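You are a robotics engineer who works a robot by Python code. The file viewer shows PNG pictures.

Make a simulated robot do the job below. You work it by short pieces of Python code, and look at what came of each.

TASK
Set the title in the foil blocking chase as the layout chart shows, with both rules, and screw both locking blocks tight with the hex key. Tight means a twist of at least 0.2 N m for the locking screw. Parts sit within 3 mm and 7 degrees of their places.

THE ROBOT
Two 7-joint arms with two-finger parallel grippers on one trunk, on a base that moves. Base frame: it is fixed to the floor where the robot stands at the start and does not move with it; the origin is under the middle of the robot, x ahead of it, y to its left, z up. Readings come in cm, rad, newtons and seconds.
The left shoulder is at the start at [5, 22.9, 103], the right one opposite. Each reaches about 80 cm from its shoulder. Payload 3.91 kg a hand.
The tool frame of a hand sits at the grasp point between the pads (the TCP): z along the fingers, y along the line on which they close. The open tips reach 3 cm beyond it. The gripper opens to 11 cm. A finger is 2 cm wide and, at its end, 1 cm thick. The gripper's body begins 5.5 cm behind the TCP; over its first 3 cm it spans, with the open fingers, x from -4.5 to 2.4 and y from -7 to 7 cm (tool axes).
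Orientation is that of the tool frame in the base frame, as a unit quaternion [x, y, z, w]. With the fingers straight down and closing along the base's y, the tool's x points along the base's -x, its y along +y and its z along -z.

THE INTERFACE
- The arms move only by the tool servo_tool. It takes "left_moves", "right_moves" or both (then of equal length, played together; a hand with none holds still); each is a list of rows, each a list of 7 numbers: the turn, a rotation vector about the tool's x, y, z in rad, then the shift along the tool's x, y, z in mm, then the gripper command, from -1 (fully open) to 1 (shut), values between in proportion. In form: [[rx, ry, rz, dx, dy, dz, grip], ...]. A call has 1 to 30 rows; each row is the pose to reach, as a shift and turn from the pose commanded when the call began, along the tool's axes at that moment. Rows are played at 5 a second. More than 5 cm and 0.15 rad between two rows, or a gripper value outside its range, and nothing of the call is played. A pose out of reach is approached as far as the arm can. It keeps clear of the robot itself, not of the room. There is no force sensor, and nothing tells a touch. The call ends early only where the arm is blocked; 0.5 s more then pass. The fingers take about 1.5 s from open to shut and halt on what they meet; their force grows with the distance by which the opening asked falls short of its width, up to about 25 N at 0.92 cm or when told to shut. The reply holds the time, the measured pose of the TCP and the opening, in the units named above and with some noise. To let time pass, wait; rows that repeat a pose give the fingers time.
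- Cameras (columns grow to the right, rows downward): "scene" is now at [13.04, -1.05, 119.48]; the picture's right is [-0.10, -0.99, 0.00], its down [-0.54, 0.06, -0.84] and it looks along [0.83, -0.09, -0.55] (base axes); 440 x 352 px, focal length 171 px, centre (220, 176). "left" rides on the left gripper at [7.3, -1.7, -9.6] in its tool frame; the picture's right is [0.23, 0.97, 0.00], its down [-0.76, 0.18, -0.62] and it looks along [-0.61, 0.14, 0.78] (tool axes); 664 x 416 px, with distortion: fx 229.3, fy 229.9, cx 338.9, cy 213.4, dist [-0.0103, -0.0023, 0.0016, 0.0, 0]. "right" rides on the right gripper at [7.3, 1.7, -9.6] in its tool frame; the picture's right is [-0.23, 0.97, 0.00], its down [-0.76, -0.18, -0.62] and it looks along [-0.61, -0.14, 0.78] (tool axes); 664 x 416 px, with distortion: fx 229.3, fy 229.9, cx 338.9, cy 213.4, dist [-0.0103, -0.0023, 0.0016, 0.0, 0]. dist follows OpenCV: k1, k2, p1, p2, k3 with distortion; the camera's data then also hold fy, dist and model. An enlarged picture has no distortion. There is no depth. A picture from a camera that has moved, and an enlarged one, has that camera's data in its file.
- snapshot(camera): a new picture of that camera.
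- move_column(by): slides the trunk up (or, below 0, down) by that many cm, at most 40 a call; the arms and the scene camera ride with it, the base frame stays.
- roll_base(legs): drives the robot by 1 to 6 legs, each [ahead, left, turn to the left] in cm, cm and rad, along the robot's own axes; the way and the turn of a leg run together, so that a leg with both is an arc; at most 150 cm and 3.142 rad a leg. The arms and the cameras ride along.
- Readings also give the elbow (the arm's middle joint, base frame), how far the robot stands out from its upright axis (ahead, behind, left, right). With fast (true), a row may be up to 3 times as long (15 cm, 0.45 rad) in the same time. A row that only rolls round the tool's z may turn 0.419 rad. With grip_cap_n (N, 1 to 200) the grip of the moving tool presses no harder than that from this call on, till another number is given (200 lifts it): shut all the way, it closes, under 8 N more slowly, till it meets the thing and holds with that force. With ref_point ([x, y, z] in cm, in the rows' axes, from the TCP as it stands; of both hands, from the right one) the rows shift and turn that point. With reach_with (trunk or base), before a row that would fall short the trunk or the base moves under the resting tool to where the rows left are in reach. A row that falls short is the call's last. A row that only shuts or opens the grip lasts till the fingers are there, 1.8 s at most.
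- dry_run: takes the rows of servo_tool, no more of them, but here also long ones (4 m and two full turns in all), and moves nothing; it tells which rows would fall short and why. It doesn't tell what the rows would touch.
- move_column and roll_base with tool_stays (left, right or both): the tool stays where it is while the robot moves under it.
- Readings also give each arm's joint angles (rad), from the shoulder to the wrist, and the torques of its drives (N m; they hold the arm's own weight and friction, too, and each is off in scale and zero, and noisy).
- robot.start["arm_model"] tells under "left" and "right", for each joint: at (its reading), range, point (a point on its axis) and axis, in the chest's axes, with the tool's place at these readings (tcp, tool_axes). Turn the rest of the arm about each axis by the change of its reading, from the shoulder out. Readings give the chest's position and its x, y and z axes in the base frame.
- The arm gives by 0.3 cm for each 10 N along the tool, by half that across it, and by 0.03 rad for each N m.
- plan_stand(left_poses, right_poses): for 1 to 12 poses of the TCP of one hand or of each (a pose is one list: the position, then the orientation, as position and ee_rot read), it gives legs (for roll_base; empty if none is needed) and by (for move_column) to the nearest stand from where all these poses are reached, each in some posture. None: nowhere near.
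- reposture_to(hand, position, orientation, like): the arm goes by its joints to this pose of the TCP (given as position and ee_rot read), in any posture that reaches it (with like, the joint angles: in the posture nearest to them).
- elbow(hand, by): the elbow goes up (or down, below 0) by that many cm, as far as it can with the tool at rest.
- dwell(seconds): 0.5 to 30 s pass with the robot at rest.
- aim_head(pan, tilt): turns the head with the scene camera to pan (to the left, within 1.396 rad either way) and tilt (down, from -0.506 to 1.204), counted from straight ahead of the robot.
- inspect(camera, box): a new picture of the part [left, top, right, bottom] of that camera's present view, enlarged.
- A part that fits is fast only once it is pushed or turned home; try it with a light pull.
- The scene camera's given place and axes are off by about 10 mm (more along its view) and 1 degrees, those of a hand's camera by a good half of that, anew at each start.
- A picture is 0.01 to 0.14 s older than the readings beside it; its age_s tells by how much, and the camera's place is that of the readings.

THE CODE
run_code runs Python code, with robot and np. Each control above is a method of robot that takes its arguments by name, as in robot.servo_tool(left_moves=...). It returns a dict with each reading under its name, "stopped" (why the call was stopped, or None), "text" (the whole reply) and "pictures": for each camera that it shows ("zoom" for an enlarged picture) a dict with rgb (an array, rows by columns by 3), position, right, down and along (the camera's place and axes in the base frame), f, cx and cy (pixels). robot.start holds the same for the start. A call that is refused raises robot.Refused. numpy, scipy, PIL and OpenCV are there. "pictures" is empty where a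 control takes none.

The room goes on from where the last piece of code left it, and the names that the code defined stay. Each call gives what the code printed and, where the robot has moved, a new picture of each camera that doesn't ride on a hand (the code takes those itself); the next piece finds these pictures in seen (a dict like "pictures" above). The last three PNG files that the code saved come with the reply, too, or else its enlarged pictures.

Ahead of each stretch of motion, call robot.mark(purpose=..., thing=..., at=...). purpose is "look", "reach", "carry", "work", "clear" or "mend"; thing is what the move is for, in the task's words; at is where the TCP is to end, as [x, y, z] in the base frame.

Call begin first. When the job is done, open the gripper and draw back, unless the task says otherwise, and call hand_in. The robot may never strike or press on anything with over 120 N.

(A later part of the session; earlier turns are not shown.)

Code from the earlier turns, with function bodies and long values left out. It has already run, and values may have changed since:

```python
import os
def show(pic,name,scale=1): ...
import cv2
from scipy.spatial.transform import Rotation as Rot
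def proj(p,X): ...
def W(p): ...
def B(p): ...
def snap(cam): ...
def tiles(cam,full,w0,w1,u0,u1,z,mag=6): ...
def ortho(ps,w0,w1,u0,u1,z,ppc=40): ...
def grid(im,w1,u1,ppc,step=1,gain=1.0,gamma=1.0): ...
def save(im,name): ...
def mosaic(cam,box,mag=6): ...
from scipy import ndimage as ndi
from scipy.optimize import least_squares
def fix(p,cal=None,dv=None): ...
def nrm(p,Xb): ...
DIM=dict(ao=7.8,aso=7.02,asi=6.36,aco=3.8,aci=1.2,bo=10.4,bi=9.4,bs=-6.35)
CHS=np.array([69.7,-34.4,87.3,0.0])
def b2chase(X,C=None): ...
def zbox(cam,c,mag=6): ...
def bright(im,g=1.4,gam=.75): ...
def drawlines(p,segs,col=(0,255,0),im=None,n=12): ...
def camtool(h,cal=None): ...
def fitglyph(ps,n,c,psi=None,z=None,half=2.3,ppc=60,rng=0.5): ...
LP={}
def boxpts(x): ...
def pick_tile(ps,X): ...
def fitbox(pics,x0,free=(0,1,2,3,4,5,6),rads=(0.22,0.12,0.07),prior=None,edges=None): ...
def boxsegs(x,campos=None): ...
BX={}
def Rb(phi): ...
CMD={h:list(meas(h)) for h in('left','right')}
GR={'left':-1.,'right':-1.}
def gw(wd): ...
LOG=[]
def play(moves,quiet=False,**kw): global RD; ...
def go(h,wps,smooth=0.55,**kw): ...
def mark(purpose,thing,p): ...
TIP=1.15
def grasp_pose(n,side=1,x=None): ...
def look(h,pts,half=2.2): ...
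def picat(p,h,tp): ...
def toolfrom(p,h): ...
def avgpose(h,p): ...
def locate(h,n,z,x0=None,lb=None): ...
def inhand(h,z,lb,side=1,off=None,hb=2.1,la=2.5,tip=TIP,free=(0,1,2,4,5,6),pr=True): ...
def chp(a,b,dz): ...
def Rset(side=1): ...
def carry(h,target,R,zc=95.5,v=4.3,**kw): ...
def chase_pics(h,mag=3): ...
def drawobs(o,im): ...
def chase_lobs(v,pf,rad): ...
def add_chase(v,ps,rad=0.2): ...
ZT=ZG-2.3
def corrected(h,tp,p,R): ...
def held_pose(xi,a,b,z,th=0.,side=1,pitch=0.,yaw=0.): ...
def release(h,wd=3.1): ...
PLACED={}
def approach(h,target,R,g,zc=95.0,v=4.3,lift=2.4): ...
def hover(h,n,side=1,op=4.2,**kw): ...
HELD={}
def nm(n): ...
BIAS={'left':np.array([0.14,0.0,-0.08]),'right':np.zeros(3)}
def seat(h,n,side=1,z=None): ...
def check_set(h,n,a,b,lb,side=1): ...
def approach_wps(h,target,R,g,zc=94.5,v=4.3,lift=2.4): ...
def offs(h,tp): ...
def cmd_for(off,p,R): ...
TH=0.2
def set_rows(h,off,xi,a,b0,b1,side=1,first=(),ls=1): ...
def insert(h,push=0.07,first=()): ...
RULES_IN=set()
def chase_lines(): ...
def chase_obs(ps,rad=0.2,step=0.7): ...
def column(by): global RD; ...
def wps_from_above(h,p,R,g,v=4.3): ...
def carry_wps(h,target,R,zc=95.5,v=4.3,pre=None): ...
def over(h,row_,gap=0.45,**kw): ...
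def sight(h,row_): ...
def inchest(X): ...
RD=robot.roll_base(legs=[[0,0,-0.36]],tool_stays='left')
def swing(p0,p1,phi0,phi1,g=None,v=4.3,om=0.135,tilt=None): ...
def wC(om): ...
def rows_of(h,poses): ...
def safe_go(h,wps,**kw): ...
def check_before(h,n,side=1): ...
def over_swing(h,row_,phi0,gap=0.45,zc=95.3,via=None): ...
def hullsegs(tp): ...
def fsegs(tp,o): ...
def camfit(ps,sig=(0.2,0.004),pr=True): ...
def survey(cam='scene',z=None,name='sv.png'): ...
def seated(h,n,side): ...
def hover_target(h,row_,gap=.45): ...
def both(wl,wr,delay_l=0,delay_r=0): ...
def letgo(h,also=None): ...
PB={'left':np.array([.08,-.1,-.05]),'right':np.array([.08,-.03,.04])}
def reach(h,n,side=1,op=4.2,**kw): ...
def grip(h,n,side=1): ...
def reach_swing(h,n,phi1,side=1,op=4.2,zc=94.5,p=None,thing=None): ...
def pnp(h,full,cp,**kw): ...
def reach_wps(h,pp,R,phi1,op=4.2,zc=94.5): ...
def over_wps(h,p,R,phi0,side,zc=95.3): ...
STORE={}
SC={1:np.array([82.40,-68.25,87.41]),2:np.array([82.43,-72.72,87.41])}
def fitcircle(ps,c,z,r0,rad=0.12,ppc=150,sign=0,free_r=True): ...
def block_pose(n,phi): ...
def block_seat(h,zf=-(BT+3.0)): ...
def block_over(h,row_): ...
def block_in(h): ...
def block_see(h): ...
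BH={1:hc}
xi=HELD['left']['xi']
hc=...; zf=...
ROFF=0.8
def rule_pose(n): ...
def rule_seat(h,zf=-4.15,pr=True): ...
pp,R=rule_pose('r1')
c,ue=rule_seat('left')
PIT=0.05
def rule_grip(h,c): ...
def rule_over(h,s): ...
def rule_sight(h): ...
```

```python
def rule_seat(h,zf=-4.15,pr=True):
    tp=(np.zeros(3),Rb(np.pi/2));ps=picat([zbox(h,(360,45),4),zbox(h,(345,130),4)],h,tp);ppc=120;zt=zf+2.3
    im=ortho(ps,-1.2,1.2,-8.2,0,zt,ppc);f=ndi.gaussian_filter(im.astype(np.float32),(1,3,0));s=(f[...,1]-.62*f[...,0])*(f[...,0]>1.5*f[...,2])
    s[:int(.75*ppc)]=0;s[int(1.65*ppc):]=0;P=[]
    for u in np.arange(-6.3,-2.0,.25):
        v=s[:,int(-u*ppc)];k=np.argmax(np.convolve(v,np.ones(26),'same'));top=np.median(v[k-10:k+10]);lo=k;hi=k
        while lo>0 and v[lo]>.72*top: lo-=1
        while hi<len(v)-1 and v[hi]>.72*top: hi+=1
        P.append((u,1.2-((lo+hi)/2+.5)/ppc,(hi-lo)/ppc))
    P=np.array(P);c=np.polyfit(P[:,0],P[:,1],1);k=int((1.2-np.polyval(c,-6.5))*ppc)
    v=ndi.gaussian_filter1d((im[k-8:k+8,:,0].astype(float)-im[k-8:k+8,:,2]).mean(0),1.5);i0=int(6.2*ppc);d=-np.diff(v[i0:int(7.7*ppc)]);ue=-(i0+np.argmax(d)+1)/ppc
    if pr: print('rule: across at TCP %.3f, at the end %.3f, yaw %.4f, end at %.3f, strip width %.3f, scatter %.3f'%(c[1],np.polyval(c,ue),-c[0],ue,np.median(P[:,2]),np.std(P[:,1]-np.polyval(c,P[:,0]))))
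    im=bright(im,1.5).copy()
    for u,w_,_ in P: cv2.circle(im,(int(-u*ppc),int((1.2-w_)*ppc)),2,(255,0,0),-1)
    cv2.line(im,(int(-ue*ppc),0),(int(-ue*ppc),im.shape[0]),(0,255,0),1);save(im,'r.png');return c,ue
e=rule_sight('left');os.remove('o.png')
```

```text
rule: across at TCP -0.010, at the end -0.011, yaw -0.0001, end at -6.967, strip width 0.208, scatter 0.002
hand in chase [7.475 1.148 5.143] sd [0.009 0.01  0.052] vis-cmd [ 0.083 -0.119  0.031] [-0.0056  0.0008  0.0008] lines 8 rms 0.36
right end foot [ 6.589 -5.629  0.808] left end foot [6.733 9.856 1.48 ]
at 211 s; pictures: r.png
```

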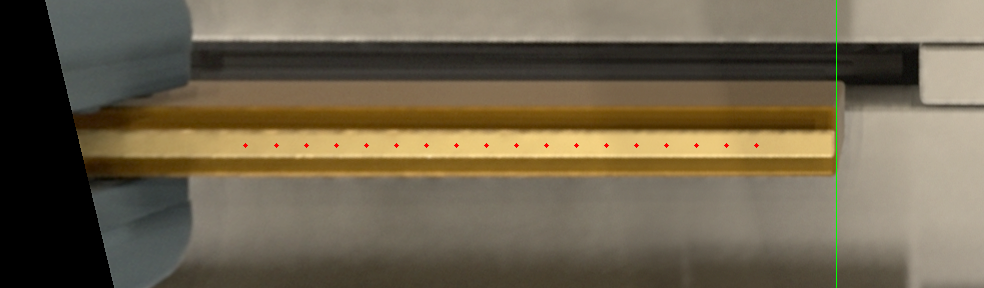

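```python
def rule_rows(h,seq):
    H_=HELD[h];return [(*cmd_for(H_['off'],*held_pose(H_['xi'],H_['s']*6.705+da,b,z,th,1,pit,-H_['yaw'])),1.) for da,b,z,th,pit in seq]
def rule_dip(h):
    play({h:rule_rows(h,[(-.1,-5.65,.4,TH,PIT),(-.1,-5.7,.05,TH,PIT),(-.1,-5.7,-.15,TH,PIT),(-.01,-5.7,-.2,TH,PIT),(.08,-5.7,-.26,.18,PIT),(.04,-5.7,-.36,.12,PIT)])})
    off=HELD[h]['off'];e=rule_sight(h);HELD[h]['off_now']=HELD[h]['off'];HELD[h]['off']=off;return e
HELD['left']['off'][0][2]=0.0
e=rule_dip('left')
```

```text
left t=212.3 meas [ 77.16 -32.98  91.25] yaw 90.5 | meas-cmd [-0.11 -0.06  0.14] rot [-0.004 -0.002  0.   ] | open 0.53 | q [ 1.54  0.43 -1.95  1.69 -1.51  1.23  0.03]
rule: across at TCP -0.009, at the end -0.014, yaw -0.0007, end at -6.967, strip width 0.204, scatter 0.002
hand in chase [7.21  1.004 3.993] sd [0.039 0.009 0.051] vis-cmd [ 0.015 -0.168 -0.078] [-0.0023 -0.0018 -0.0004] lines 7 rms 0.39
right end foot [ 6.676 -5.733 -0.461] left end foot [6.793 9.745 0.358]
at 212 s; pictures: scene, r.png, o.png
```

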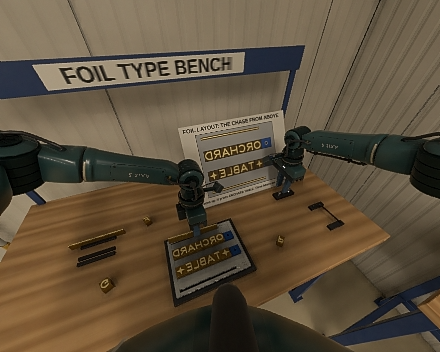

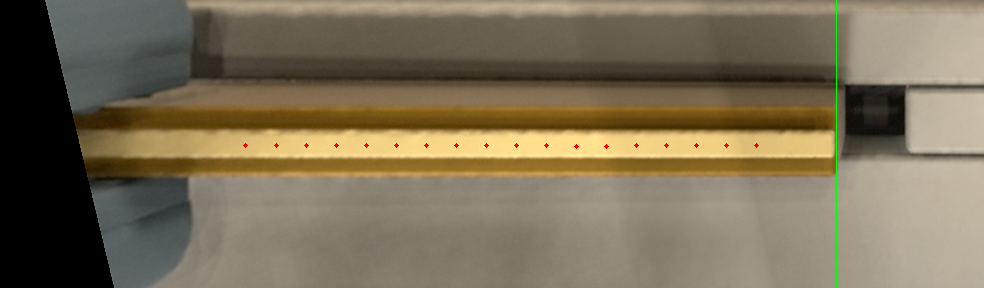

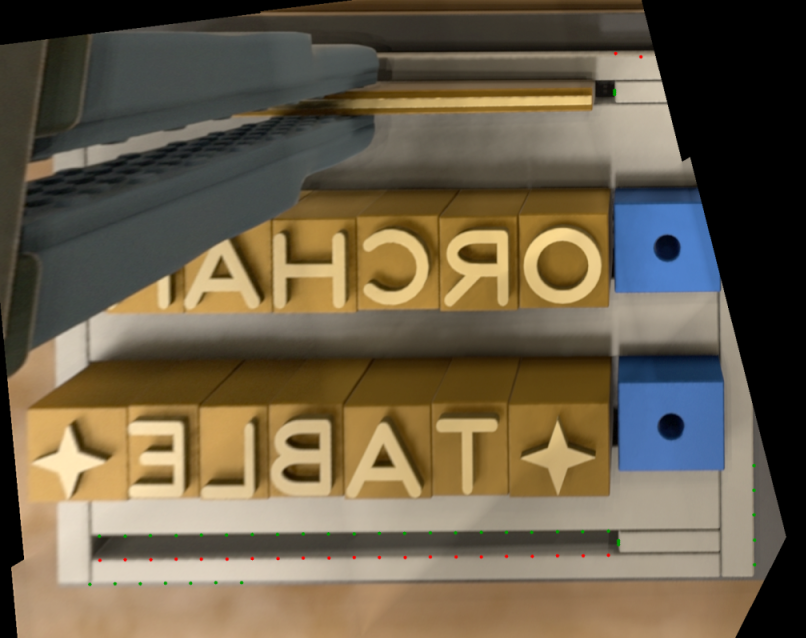

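```python
def rule_home(h):
    H_=HELD[h];o=H_['off'];on=H_['off_now'];H_['off']=(np.array([(2*o[0][0]+on[0][0])/3,(o[0][1]+on[0][1])/2,(o[0][2]+on[0][2])/2]),o[1])
    play({h:rule_rows(h,[(.01,-5.95,-.4,.04,PIT),(0,-6.25,-.42,0,PIT),(0,-6.31,-.48,0,.04),(0,-6.31,-.58,0,.022),(0,-6.29,-.7,0,.008),(0,-6.25,-.8,0,0)])})
    off=H_['off'];e=rule_sight(h);H_['off_now']=H_['off'];H_['off']=off;return e
e=rule_home('left')
```

```text
left t=213.8 meas [ 76.89 -33.31  90.4 ] yaw 90.6 | meas-cmd [ 0.17 -0.07  0.  ] rot [-0.007 -0.001  0.002] | open 0.53 | q [ 1.56  0.43 -1.99  1.78 -1.68  1.16  0.18]
rule: across at TCP -0.003, at the end -0.012, yaw -0.0013, end at -6.967, strip width 0.208, scatter 0.002
hand in chase [6.755 0.702 3.331] sd [0.034 0.034 0.042] vis-cmd [ 0.11  -0.158 -0.028] [-0.0076  0.0003  0.002 ] lines 5 rms 0.28
right end foot [ 6.761 -6.272 -0.775] left end foot [ 6.751  9.228 -0.806]
at 214 s; pictures: scene, r.png, o.png
```

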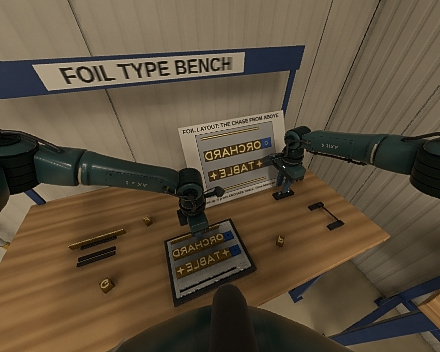

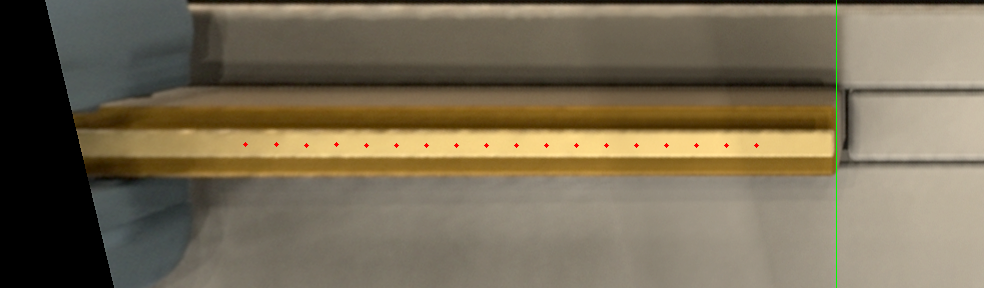

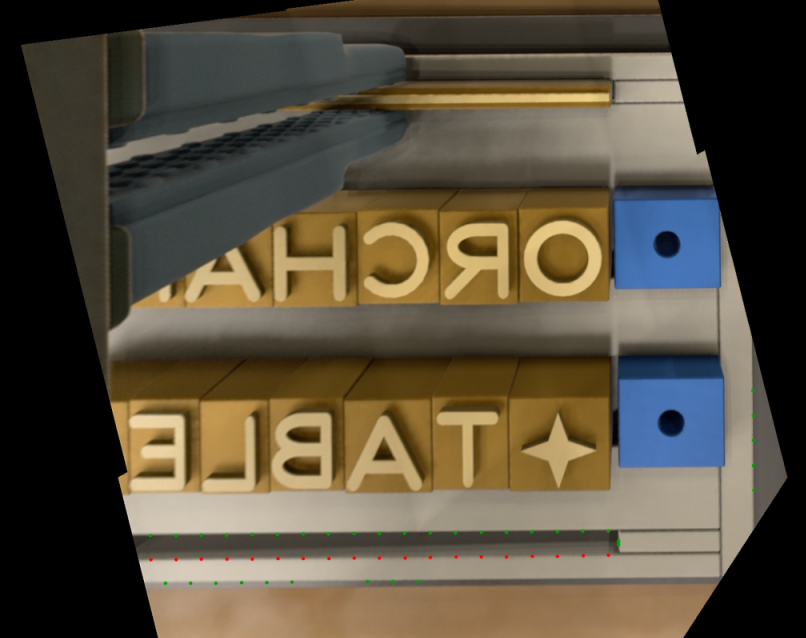

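```python
mark('clear','rule',CMD['left'][0]+[0,0,3]);release('left',1.3);RULES_IN.add(1)
pp,R=rule_pose('r2');mark('reach','rule',pp);PB['left']=np.array([.03,-.12,-.05])
safe_go('left',reach_wps('left',pp,R,np.radians(90.5),op=2.4));c,ue=rule_seat('left')
pf=survey()
```

```text
left t=217.6 meas [87.26 -3.96 88.88] yaw 90.5 | meas-cmd [-0.03 -0.17 -0.19] rot [ 0.004 -0.002 -0.002] | open 2.35 | q [ 1.65  1.22 -2.14  1.78 -1.65  1.08 -0.62]
rule: across at TCP -0.022, at the end -0.020, yaw 0.0003, end at -6.825, strip width 0.200, scatter 0.001
camfit [ 0.018  0.001  0.005 -0.     0.    -0.001] 7 0.1
D [2.542 8.306] yaw 0.004 q 0.97 from 9.368 to 7.245
R [2.493 6.195] yaw 0.002 q 0.97 from 7.212 to 5.178
A [2.473 3.958] yaw -0.006 q 0.98 from 5.123 to 2.793
H [2.47  1.647] yaw -0.000 q 0.98 from 2.747 to 0.547
C [ 2.543 -0.578] yaw 0.009 q 0.98 from 0.507 to -1.663
R2 [ 2.499 -2.716] yaw 0.004 q 0.97 from -1.676 to -3.756
O [ 2.541 -4.993] yaw -0.010 q 0.98 from -3.798 to -6.188
s2 [-2.508  8.013] yaw 0.005 q 0.98 from 9.363 to 6.663
E [-2.462  5.726] yaw -0.000 q 0.98 from 6.666 to 4.786
L [-2.507  3.858] yaw -0.004 q 0.98 from 4.798 to 2.918
B [-2.452  1.925] yaw 0.002 q 0.97 from 2.925 to 0.925
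A2 [-2.535 -0.25 ] yaw -0.007 q 0.98 from 0.945 to -1.445
T [-2.465 -2.43 ] yaw -0.004 q 0.99 from -1.390 to -3.470
s1 [-2.503 -4.852] yaw 0.000 q 0.98 from -3.502 to -6.202
at 218 s; pictures: scene, r.png, sv.png
```

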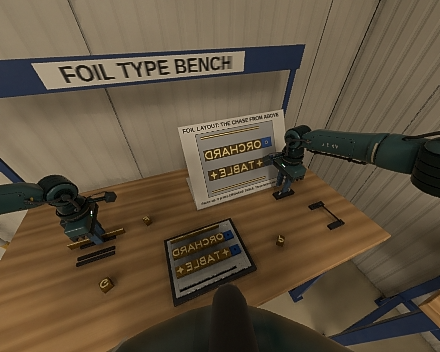

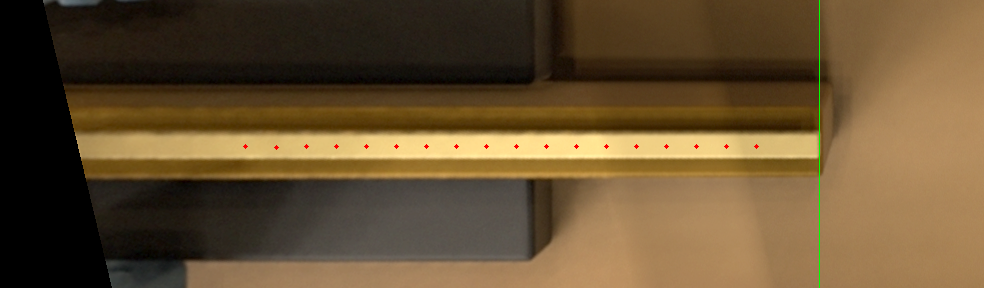

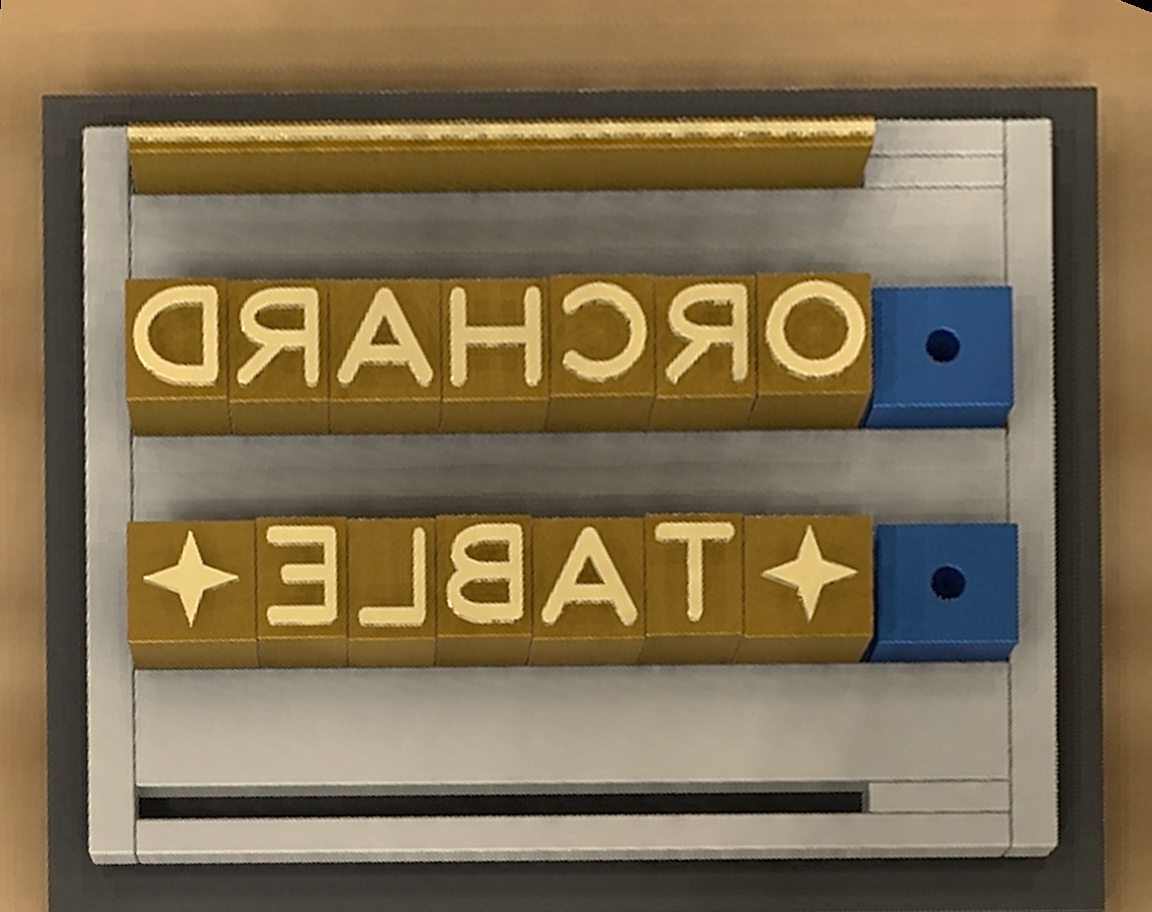

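```python
LM={}
for n,(a,b,lb) in PLACED.items():
    x,q=fitglyph(pf,n,chp(a,b,0)[:2],psi=CHS[3],z=CHS[2]+1.5,rng=.125);LM[n]=b2chase([*x[:2],0])[0][:2]
def pnp(h,full,cp,guess=None,pr=True,maxlm=7,**kw):
    g=avgpose(h,full) if guess is None else guess;x=np.zeros(6);t,Rm=camtool(h)
    def pose(x): return g[0]+x[:3],Rot.from_rotvec(x[3:]).as_matrix()@g[1]
    pc=picat(cp,h,g);cam=B(pc[0]['position']);G=[];pfull=picat(full,h,g)
    for n in sorted(LM,key=lambda n:np.linalg.norm(chp(*LM[n],1.5)-cam)):
        X=chp(*LM[n],1.5);uv=proj(pfull,W(X+np.array([[1,1,0],[1,-1,0],[-1,1,0],[-1,-1,0.]])))
        if uv.min()<2 or uv[:,0].max()>662 or uv[:,1].max()>290 or np.hypot(*(X-cam)[:2])>1.15*(cam[2]-X[2]): continue
        xx,q=fitglyph(pc,n,X[:2],psi=CHS[3],z=X[2],rng=.25)
        if q>.93: G.append((X,nrm(pc[0],[*xx[:2],X[2]])[0],0.015/np.linalg.norm(X-cam)))
        if len(G)>=maxlm: break
    for rad in(0.25,0.1):
        L,o,im=chase_lobs('x',picat(cp,h,pose(x)),rad)
        def res(x):
            p,R=pose(x);o_=p+R@t;Rr=R@Rm;out=[x[:3]/0.12,x[3:]/0.003]
            for v,k,sg,xy,s,_ in L:
                d=np.c_[xy,np.ones(len(xy))]@Rr.T;tt=(CHS[2]-o_[2])/d[:,2];X=b2chase(o_+d*tt[:,None]);out.append((X[:,0 if k[0]=='a' else 1]-sg*DIM[k])/(s*tt))
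            for X,xy,s in G:
                Y=(X-o_)@Rr;out.append((Y[:2]/Y[2]-xy)/s)
            return np.concatenate(out)
        s=least_squares(res,x,loss='cauchy',f_scale=1.5,x_scale=[.1,.1,.1,.003,.003,.003]);x=s.x
    sd=np.sqrt(np.diag(np.linalg.inv(s.jac.T@s.jac)));tp=pose(x)
    if pr: print('hand in chase',b2chase(tp[0])[0].round(3),'sd',sd[:3].round(3),'vis-cmd',(tp[0]-CMD[h][0]).round(3),Rot.from_matrix(tp[1]@CMD[h][1].T).as_rotvec().round(4),'lines',len(L),'glyphs',len(G),s.fun[len(s.fun)-2*len(G):].round(1) if len(G) and abs(s.fun[-2*len(G):]).max()>2 else '')
    return tp,o,im
rule_grip('left',c);rule_over('left',-1)
```

```text
opening 0.55
foot -4.142333323401594
rule: across at TCP -0.024, at the end -0.003, yaw 0.0031, end at -6.842, strip width 0.200, scatter 0.002
left t=222.0 meas [ 64.17 -33.12  92.25] yaw 90.9 | meas-cmd [ 0.12 -0.08  0.08] rot [-0.001  0.003  0.007] | open 0.01 | q [ 1.56  0.36 -1.96  2.02 -1.54  1.17  0.42]
numpy/_core/fromnumeric.py:3860: RuntimeWarning: Mean of empty slice.
  return _methods._mean(a, axis=axis, dtype=dtype,
numpy/_core/_methods.py:144: RuntimeWarning: invalid value encountered in divide
  ret = ret.dtype.type(ret / rcount)
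code81:12: RuntimeWarning: Mean of empty slice.
  v=ndi.gaussian_filter1d((im[k-8:k+8,:,0].astype(float)-im[k-8:k+8,:,2]).mean(0),1.5);i0=int(6.2*ppc);d=-np.diff(v[i0:int(7.7*ppc)]);ue=-(i0+np.argmax(d)+1)/ppc
numpy/_core/_methods.py:136: RuntimeWarning: invalid value encountered in divide
  ret = um.true_divide(
rule: across at TCP 1.196, at the end 1.196, yaw -0.0000, end at -6.208, strip width 0.000, scatter 0.000
hand in chase [-5.906  0.977  5.253] sd [0.01  0.013 0.013] vis-cmd [ 0.13  -0.189  0.119] [-0.0043  0.0019  0.0065] lines 4 glyphs 7 
right end foot [-6.759 -5.041  0.921] left end foot [-6.705 10.443  1.614]
at 222 s; pictures: scene, r.png, o.png
```

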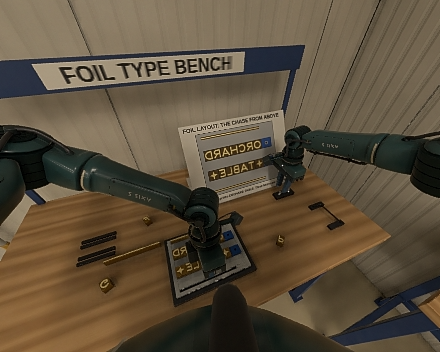

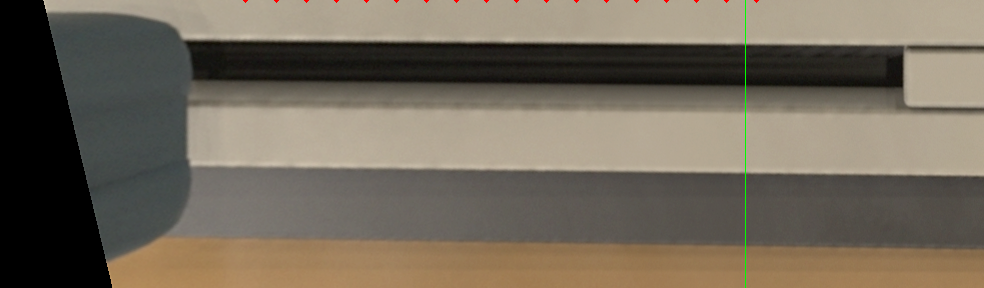

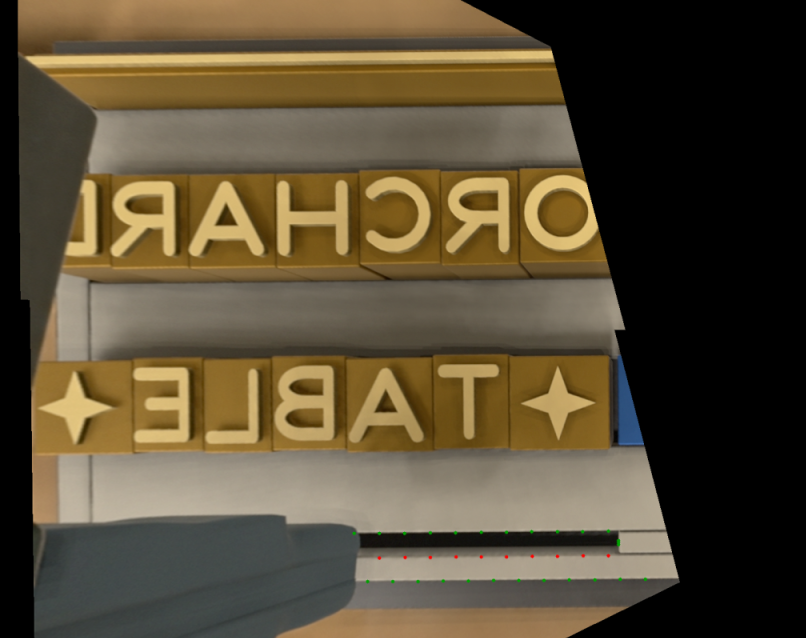

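```python
f=snap('scene');ts=tiles('scene',fix(f),66,92,-27,6,85.5);SV=fix(ts)
save(grid(ortho(SV,66,92,-27,6,85.47,36),92,6,36,2,1.4,.8),'sv.png')
m=mosaic('scene',[70,215,180,295],6);save(cv2.resize(bright(m['rgb']),None,fx=1.6,fy=1.6,interpolation=cv2.INTER_CUBIC),'m.png')
for c_,r_ in LOG[-4:]: print(r_['clock'],r_['left_gripper_width'],r_['left_joint torques'])
```

```text
214.3 1.25 [18.0, -0.17, 5.52, 0.55, -0.11, -0.06, 0.13]
217.6 2.35 [13.25, -0.63, 5.19, 0.28, -0.12, -0.02, 0.18]
218.3 0.55 [13.36, -0.76, 5.06, 0.19, -0.08, 0.06, 0.17]
222.0 0.01 [16.68, -0.1, 5.1, 0.67, -0.03, -0.13, 0.15]
at 222 s; pictures: sv.png, m.png
```

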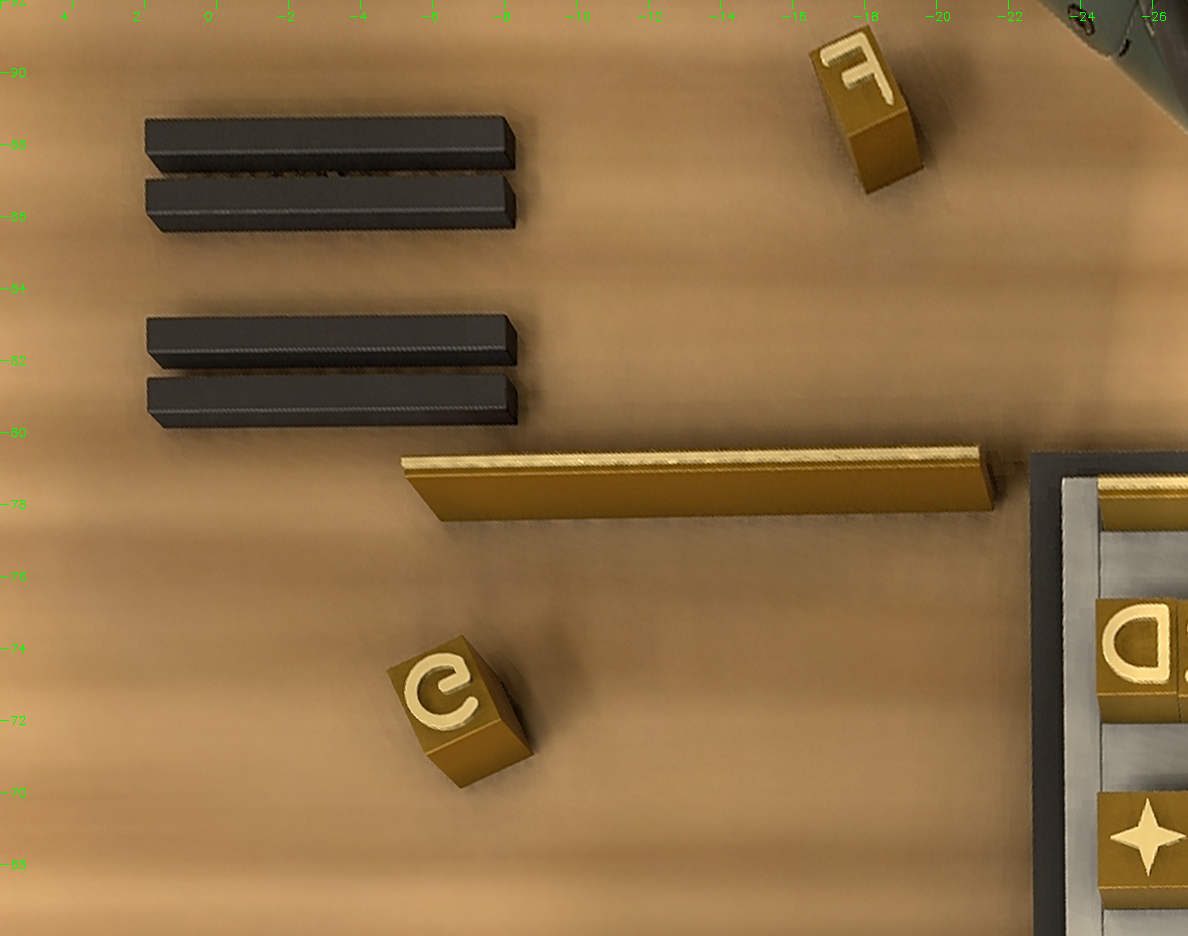

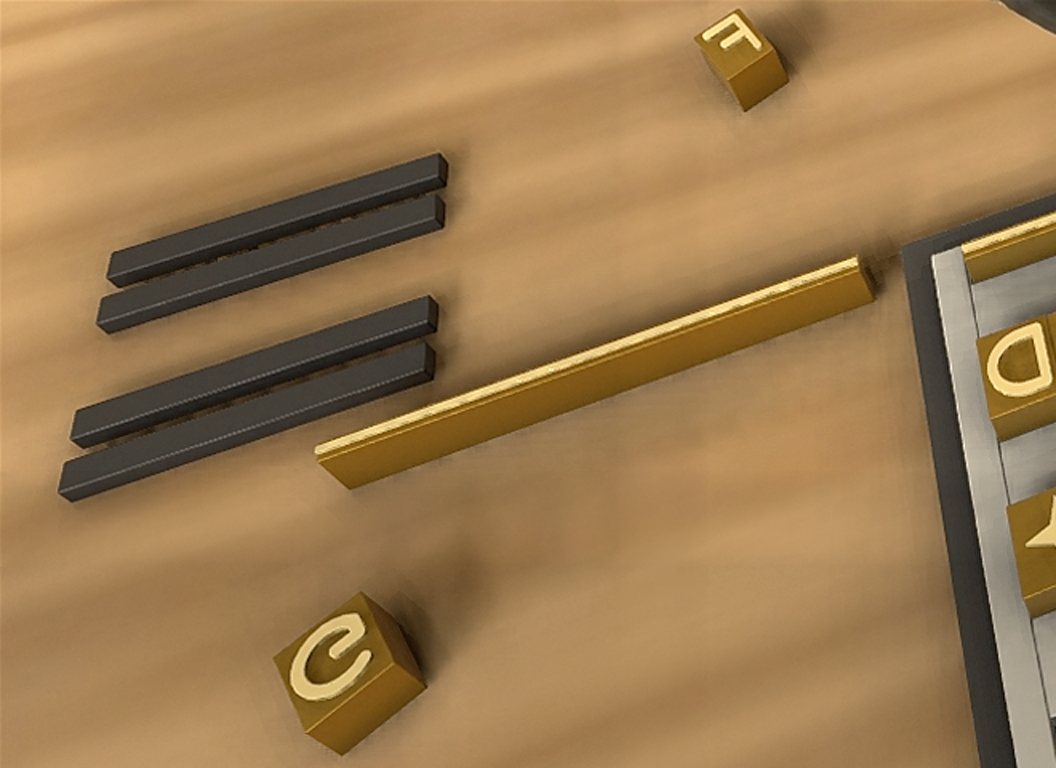

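```python
x,e_,k=fitbox([SV],[77.95,-13.6,0.02,0.6,15.5,ZT+2.1,ZT],free=(0,1,2,4),rads=(.3,.15,.08));print(x.round(3),e_,k);BX['r2']=x
p_=pick_tile(SV,W(boxpts(x)));m['cam']='scene';mf=fix(m);save(cv2.resize(drawlines(mf,boxsegs(x,mf['position'])),None,fx=1.4,fy=1.4),'m.png')
for n in['F','G']: print(n,fitglyph(SV,n,LP[n][:2],psi=0.,rng=.25),LP[n])
RT=1.0
pp=np.array([x[0],x[1]-.15,ZT+RT+3]);R=Rb(x[2]+np.pi/2);mark('mend','rule',pp);p=pp-PB['left'];p0=CMD['left'][0]
wps=[(p0+[0,0,2.2],None,None,2),([p0[0]+2,p0[1]+2.5,95.3],None,None,3.2),([p[0]-.8,p[1]-1,95],R,gw(2.6),4),(p+[0,0,2.6],R,None,2.3)]
safe_go('left',wps)
tp=(np.zeros(3),Rb(np.pi/2));c,ue=rule_seat('left',-(RT+3+2.6))
```

```text
[ 7.8156e+01 -1.3759e+01  4.7000e-02  6.0000e-01  1.5407e+01  8.6966e+01
  8.4866e+01] 0.028231222113873616 52
F (array([ 8.88670675e+01, -1.82380880e+01, -1.63244568e-03]), np.float64(0.9082526564598083)) [ 88.86092867 -18.23644649   0.        ]
G (array([ 7.19868078e+01, -6.99591983e+00,  1.02877004e-02]), np.float64(0.9575726985931396)) [71.97995726 -7.00313531  0.        ]
left t=224.7 meas [ 78.34 -13.98  91.35] yaw 92.6 | meas-cmd [ 0.21 -0.19 -0.17] rot [-0.006  0.003 -0.001] | open 2.64 | q [ 1.68  1.08 -2.13  2.13 -1.78  1.15 -0.08]
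rule: across at TCP 0.040, at the end -0.172, yaw -0.0281, end at -7.525, strip width 0.200, scatter 0.002
at 225 s; pictures: scene, m.png, r.png
```

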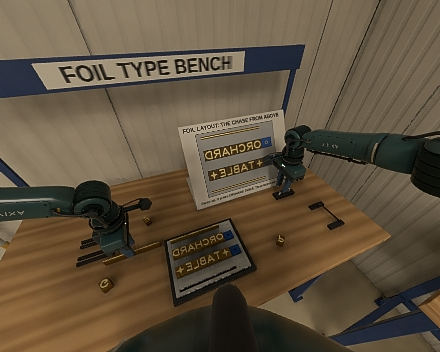

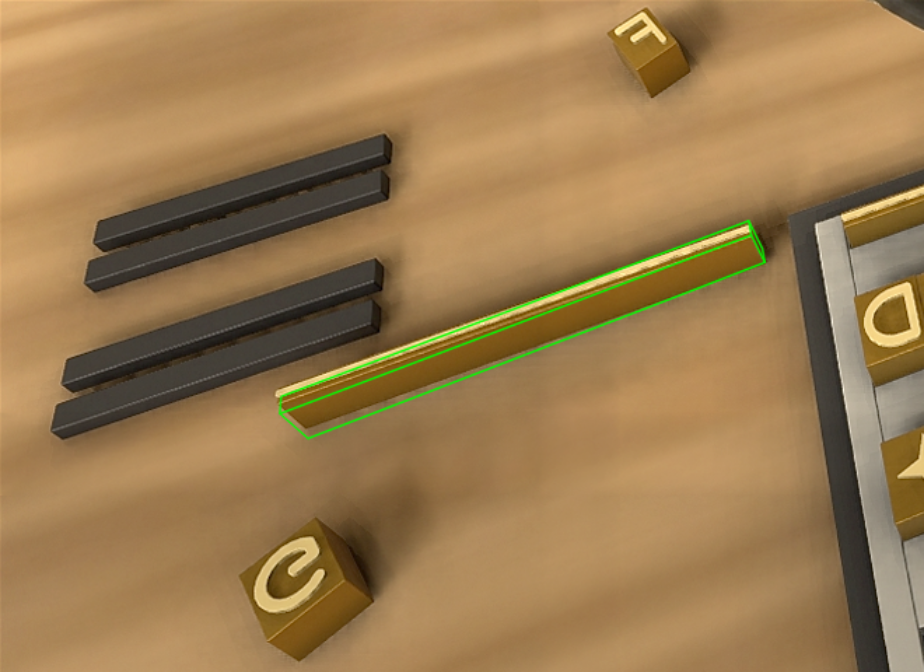

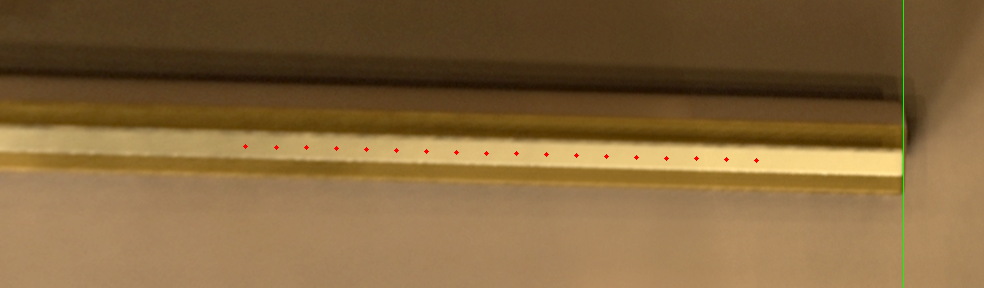

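```python
import types
def rule_seat(h,zf=-4.15,pr=True):
    tp=(np.zeros(3),Rb(np.pi/2));ps=picat([zbox(h,(360,45),4),zbox(h,(345,130),4)],h,tp);ppc=120;zt=zf+2.3
    im=ortho(ps,-1.2,1.2,-8.4,0,zt,ppc);f=ndi.gaussian_filter(im.astype(np.float32),(1,3,0));s=(f[...,1]-.62*f[...,0])*(f[...,0]>1.5*f[...,2])
    s[:int(.75*ppc)]=0;s[int(1.65*ppc):]=0;P=[]
    for u in np.arange(-6.3,-2.0,.25):
        v=s[:,int(-u*ppc)];k=np.argmax(np.convolve(v,np.ones(26),'same'));top=np.median(v[k-10:k+10]);lo=k;hi=k
        while lo>0 and v[lo]>.72*top: lo-=1
        while hi<len(v)-1 and v[hi]>.72*top: hi+=1
        P.append((u,1.2-((lo+hi)/2+.5)/ppc,(hi-lo)/ppc))
    P=np.array(P);c=np.polyfit(P[:,0],P[:,1],1);k=int((1.2-np.polyval(c,-7.3))*ppc)
    v=ndi.gaussian_filter1d((im[k-8:k+8,:,0].astype(float)-im[k-8:k+8,:,2]).mean(0),1.5);i0=int(7.2*ppc);d=-np.diff(v[i0:int(7.9*ppc)]);ue=-(i0+np.argmax(d)+1)/ppc
    if pr: print('rule: across at TCP %.3f, at the end %.3f, yaw %.4f, end at %.3f, strip width %.3f, scatter %.3f'%(c[1],np.polyval(c,ue),-c[0],ue,np.median(P[:,2]),np.std(P[:,1]-np.polyval(c,P[:,0]))))
    im=bright(im,1.5).copy()
    for u,w_,_ in P: cv2.circle(im,(int(-u*ppc),int((1.2-w_)*ppc)),2,(255,0,0),-1)
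    cv2.line(im,(int(-ue*ppc),0),(int(-ue*ppc),im.shape[0]),(0,255,0),1);save(im,'r.png');return c,ue
p0,R0=CMD['left'];R=Rot.from_euler('z',-c[0]).as_matrix()@R0;p=p0+[c[1],0.14,-2.6+.04]
go('left',[(p+[0,0,1.3],R,None,1.3),(p,R,None,1.1)])
c,ue=rule_seat('left',-(RT+3));print(avgpose('left',snap('left'))[0]-CMD['left'][0])
```

```text
left t=226.1 meas [ 78.29 -13.9   88.85] yaw 91.3 | meas-cmd [ 0.12 -0.25 -0.11] rot [-0.004  0.004  0.003] | open 2.64 | q [ 1.63  1.05 -2.18  2.09 -1.83  1.08 -0.09]
rule: across at TCP 0.027, at the end -0.029, yaw -0.0073, end at -7.608, strip width 0.200, scatter 0.003
[ 0.14390305 -0.19733365 -0.07821887]
at 226 s; pictures: scene, r.png
```

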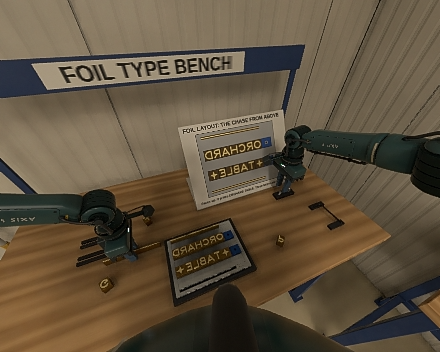

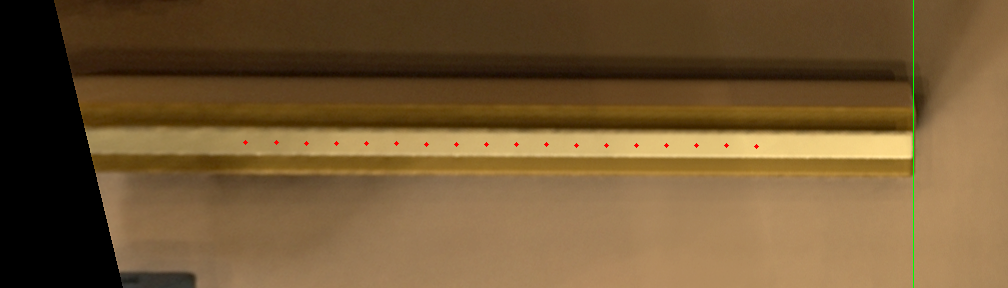

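```python
p,R=CMD['left'];play({'left':[(p,R,1.),(p,R,1.)]},quiet=True);print(RD['left_gripper_width'])
c0,ue0=rule_seat('left',-3.98)
mark('carry','rule',chp(-6.7,1.4,3.2))
go('left',[(p+[0,0,1.5],R,None,1.0)]);c,ue=rule_seat('left',-3.98)
HELD['left']=dict(n='rule',side=1,xi=np.array([np.polyval(c,ue)-c[1],ue,0,.6,15.5,-1.88,-3.98]),yaw=-c[0],s=-1)
```

```text
0.56
rule: across at TCP -0.014, at the end -0.007, yaw 0.0010, end at -7.617, strip width 0.200, scatter 0.003
left t=228.4 meas [ 78.17 -13.61  90.4 ] yaw 90.9 | meas-cmd [ 0.01  0.04 -0.06] rot [-0.003  0.003 -0.003] | open 0.56 | q [ 1.67  1.07 -2.16  2.11 -1.8   1.11 -0.11]
rule: across at TCP -0.013, at the end -0.012, yaw 0.0001, end at -7.608, strip width 0.200, scatter 0.001
at 228 s; pictures: scene, r.png
```

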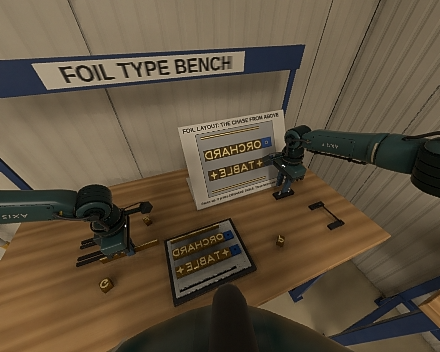

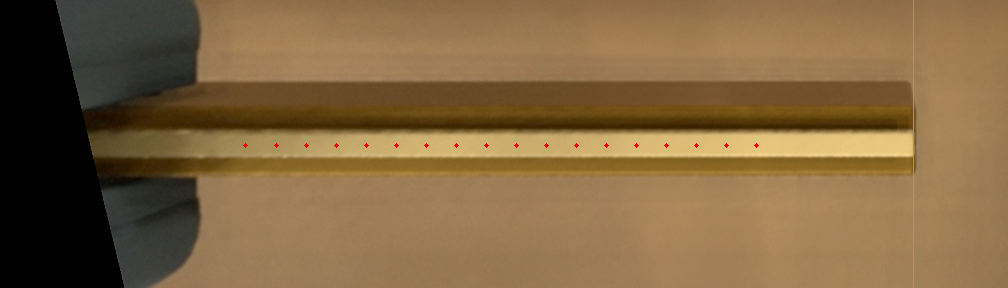

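```python
H_=HELD['left'];BIAS['left']=np.array([.12,-.17,0.03])
p,R=held_pose(H_['xi'],-6.705-.1,-5.6,0.7,TH,1,PIT);p=p-BIAS['left'];p0,R0=CMD['left']
wps=[(p0+[-.3,-.2,3.3],None,None,1.8),([69,-18.5,93.9],Rset(),None,2.8),([p[0]+.2,-27,93.8],R,None,2.8),(p+[0,.3,1.2],R,None,2.4),(p,R,None,1.4)]
safe_go('left',wps);print(RD['left_gripper_width']);e=rule_sight('left')
```

```text
left t=231.5 meas [ 64.05 -32.43  92.03] yaw 90.9 | meas-cmd [ 0.04 -0.19  0.05] rot [-0.005 -0.004  0.008] | open 0.56 | q [ 1.54  0.38 -1.96  2.05 -1.57  1.18  0.43]
0.56
rule: across at TCP -0.014, at the end -0.008, yaw 0.0008, end at -7.625, strip width 0.208, scatter 0.002
hand in chase [-5.972  1.758  4.944] sd [0.011 0.014 0.015] vis-cmd [ 0.089 -0.212  0.005] [-0.0079 -0.004   0.0059] lines 1 glyphs 7 
right end foot [-6.771 -5.697  0.729] left end foot [-6.724  9.789  1.368]
at 232 s; pictures: scene, r.png, o.png
```

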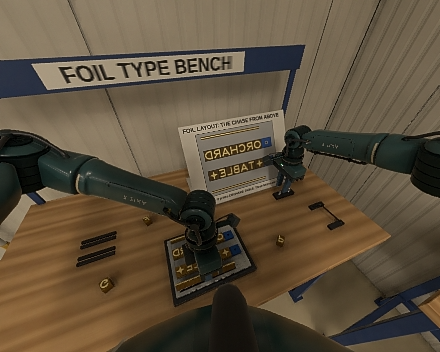

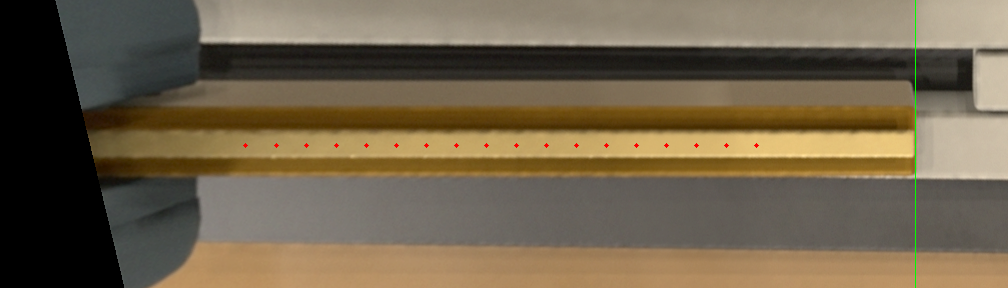

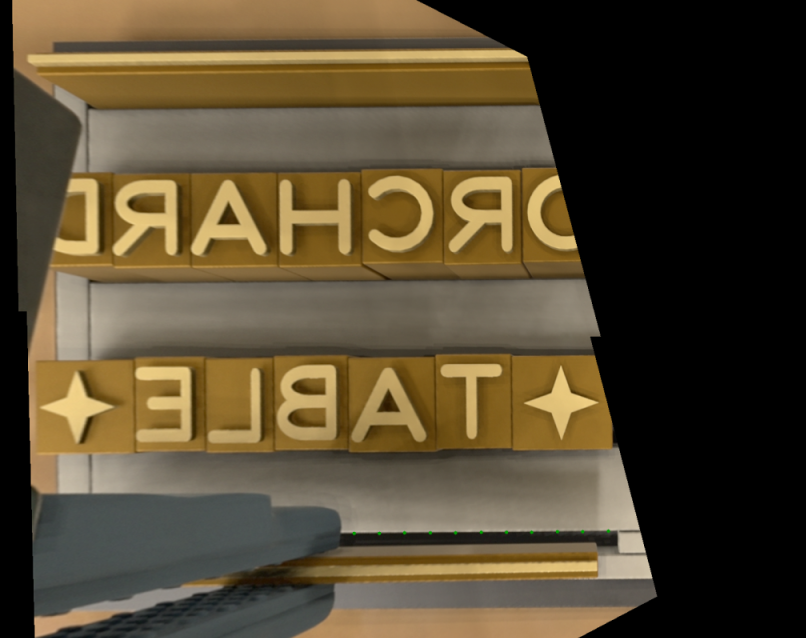

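```python
o=HELD['left']['off'];HELD['left']['off']=(o[0]*[1,1,0]+[0,0,-.02],Rot.from_rotvec([-.006,-.002,.004]).as_matrix())
e=rule_dip('left')
```

```text
left t=233.1 meas [ 63.95 -32.34  91.11] yaw 90.1 | meas-cmd [ 0.11 -0.06  0.09] rot [-0.013  0.002 -0.001] | open 0.56 | q [ 1.54  0.35 -1.99  2.07 -1.67  1.19  0.51]
rule: across at TCP -0.015, at the end -0.028, yaw -0.0017, end at -7.633, strip width 0.208, scatter 0.001
hand in chase [-6.132  1.786  4.033] sd [0.01  0.012 0.014] vis-cmd [ 0.1   -0.142  0.047] [-0.0124  0.0012 -0.0018] lines 1 glyphs 7 
right end foot [-6.729 -5.662 -0.242] left end foot [-6.507  9.822  0.425]
at 233 s; pictures: scene, r.png, o.png
```

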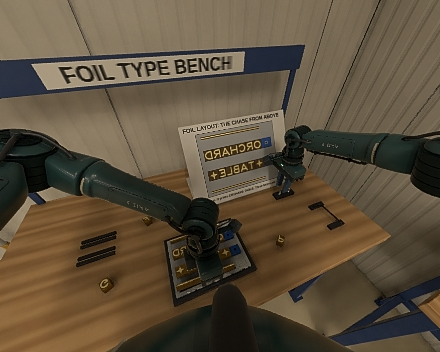

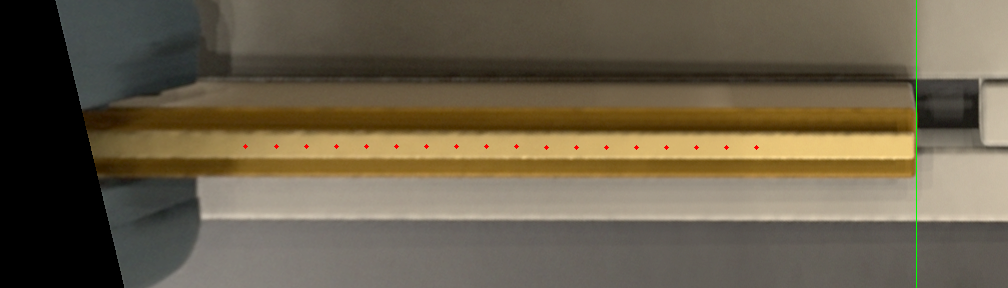

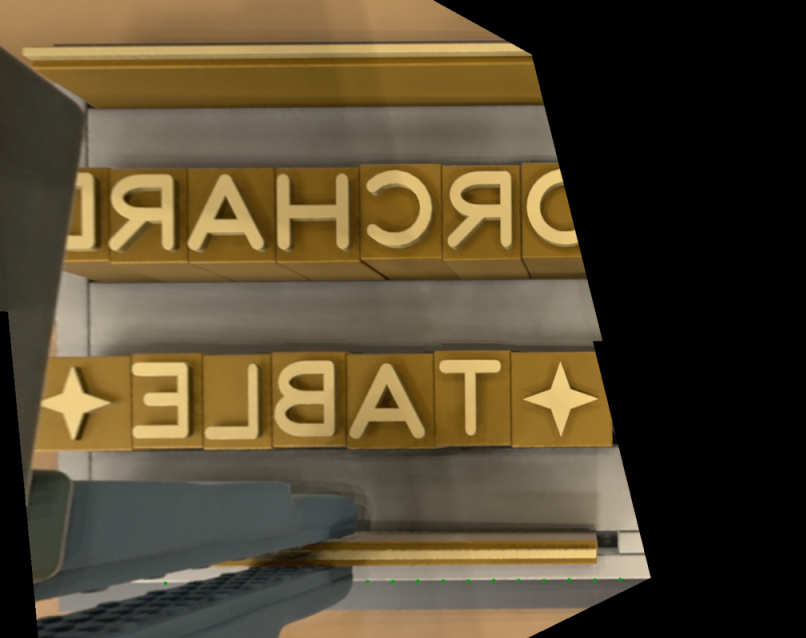

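```python
H_=HELD['left'];H_['yaw']=0.;H_['xi'][0]=0;o=H_['off'];H_['off']=(o[0],Rot.from_rotvec([-.008,0,-.0005]).as_matrix())
e=rule_home('left')
```

```text
left t=234.5 meas [ 63.35 -32.91  90.28] yaw 90.6 | meas-cmd [ 0.07 -0.25  0.08] rot [-0.001  0.001  0.002] | open 0.56 | q [ 1.54  0.29 -2.03  2.12 -1.84  1.2   0.69]
rule: across at TCP -0.014, at the end -0.022, yaw -0.0011, end at -7.633, strip width 0.200, scatter 0.002
hand in chase [-6.702  1.286  3.202] sd [0.008 0.01  0.014] vis-cmd [ 0.096 -0.275  0.035] [-0.0029  0.0008  0.0005] lines 1 glyphs 7 
right end foot [-6.706 -6.327 -0.817] left end foot [-6.705  9.173 -0.738]
at 235 s; pictures: scene, r.png, o.png
```

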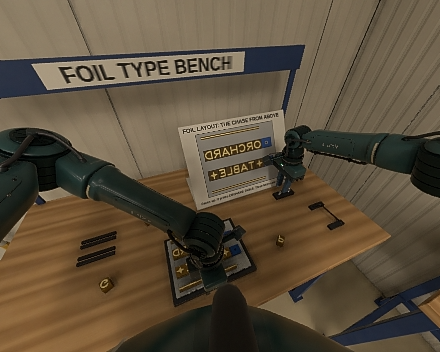

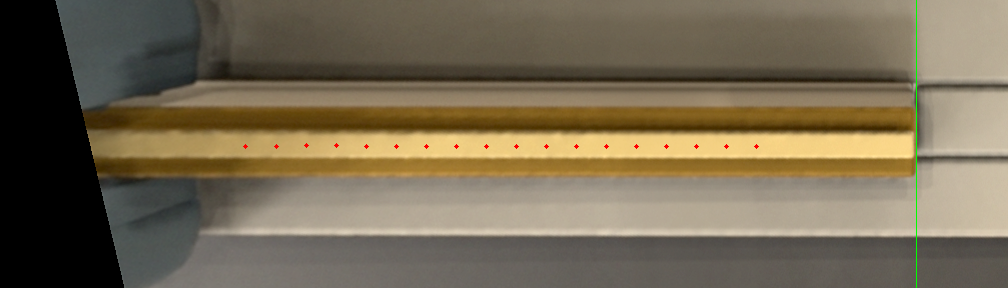

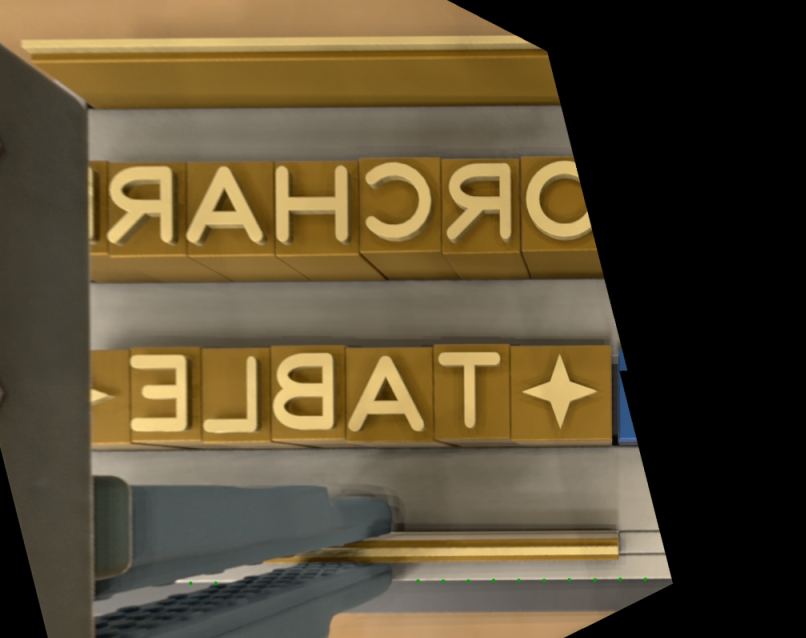

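```python
mark('clear','rule',[75,-19,100]);release('left',1.3);RULES_IN.add(-1)
z=zbox('right',(335,150),6);f=snap('right');a=avgpose('right',f);print('avg-cmd',(a[0]-CMD['right'][0]).round(2))
zz=picat(z,'right',CMD['right'])
c,rr,im=fitcircle(zz,SC[1]-[.08,-.05,0],87.41,.5,rad=.15);print(c.round(3),rr)
# second view of the same screw, from the stored pictures
ka=STORE['keyA'][0];c2,r2,im2=fitcircle(ka,SC[1],87.41,.5,rad=.15);print(c2.round(3),r2)
save(np.hstack([cv2.resize(im,(450,450)),cv2.resize(im2,(450,450))]),'z.png')
```

```text
avg-cmd [ 0.09 -0.14  0.15]
[ 82.324 -68.056  87.41 ] 0.4890448138940083
[ 82.388 -68.171  87.41 ] 0.49903658059746375
at 235 s; pictures: scene, z.png
```

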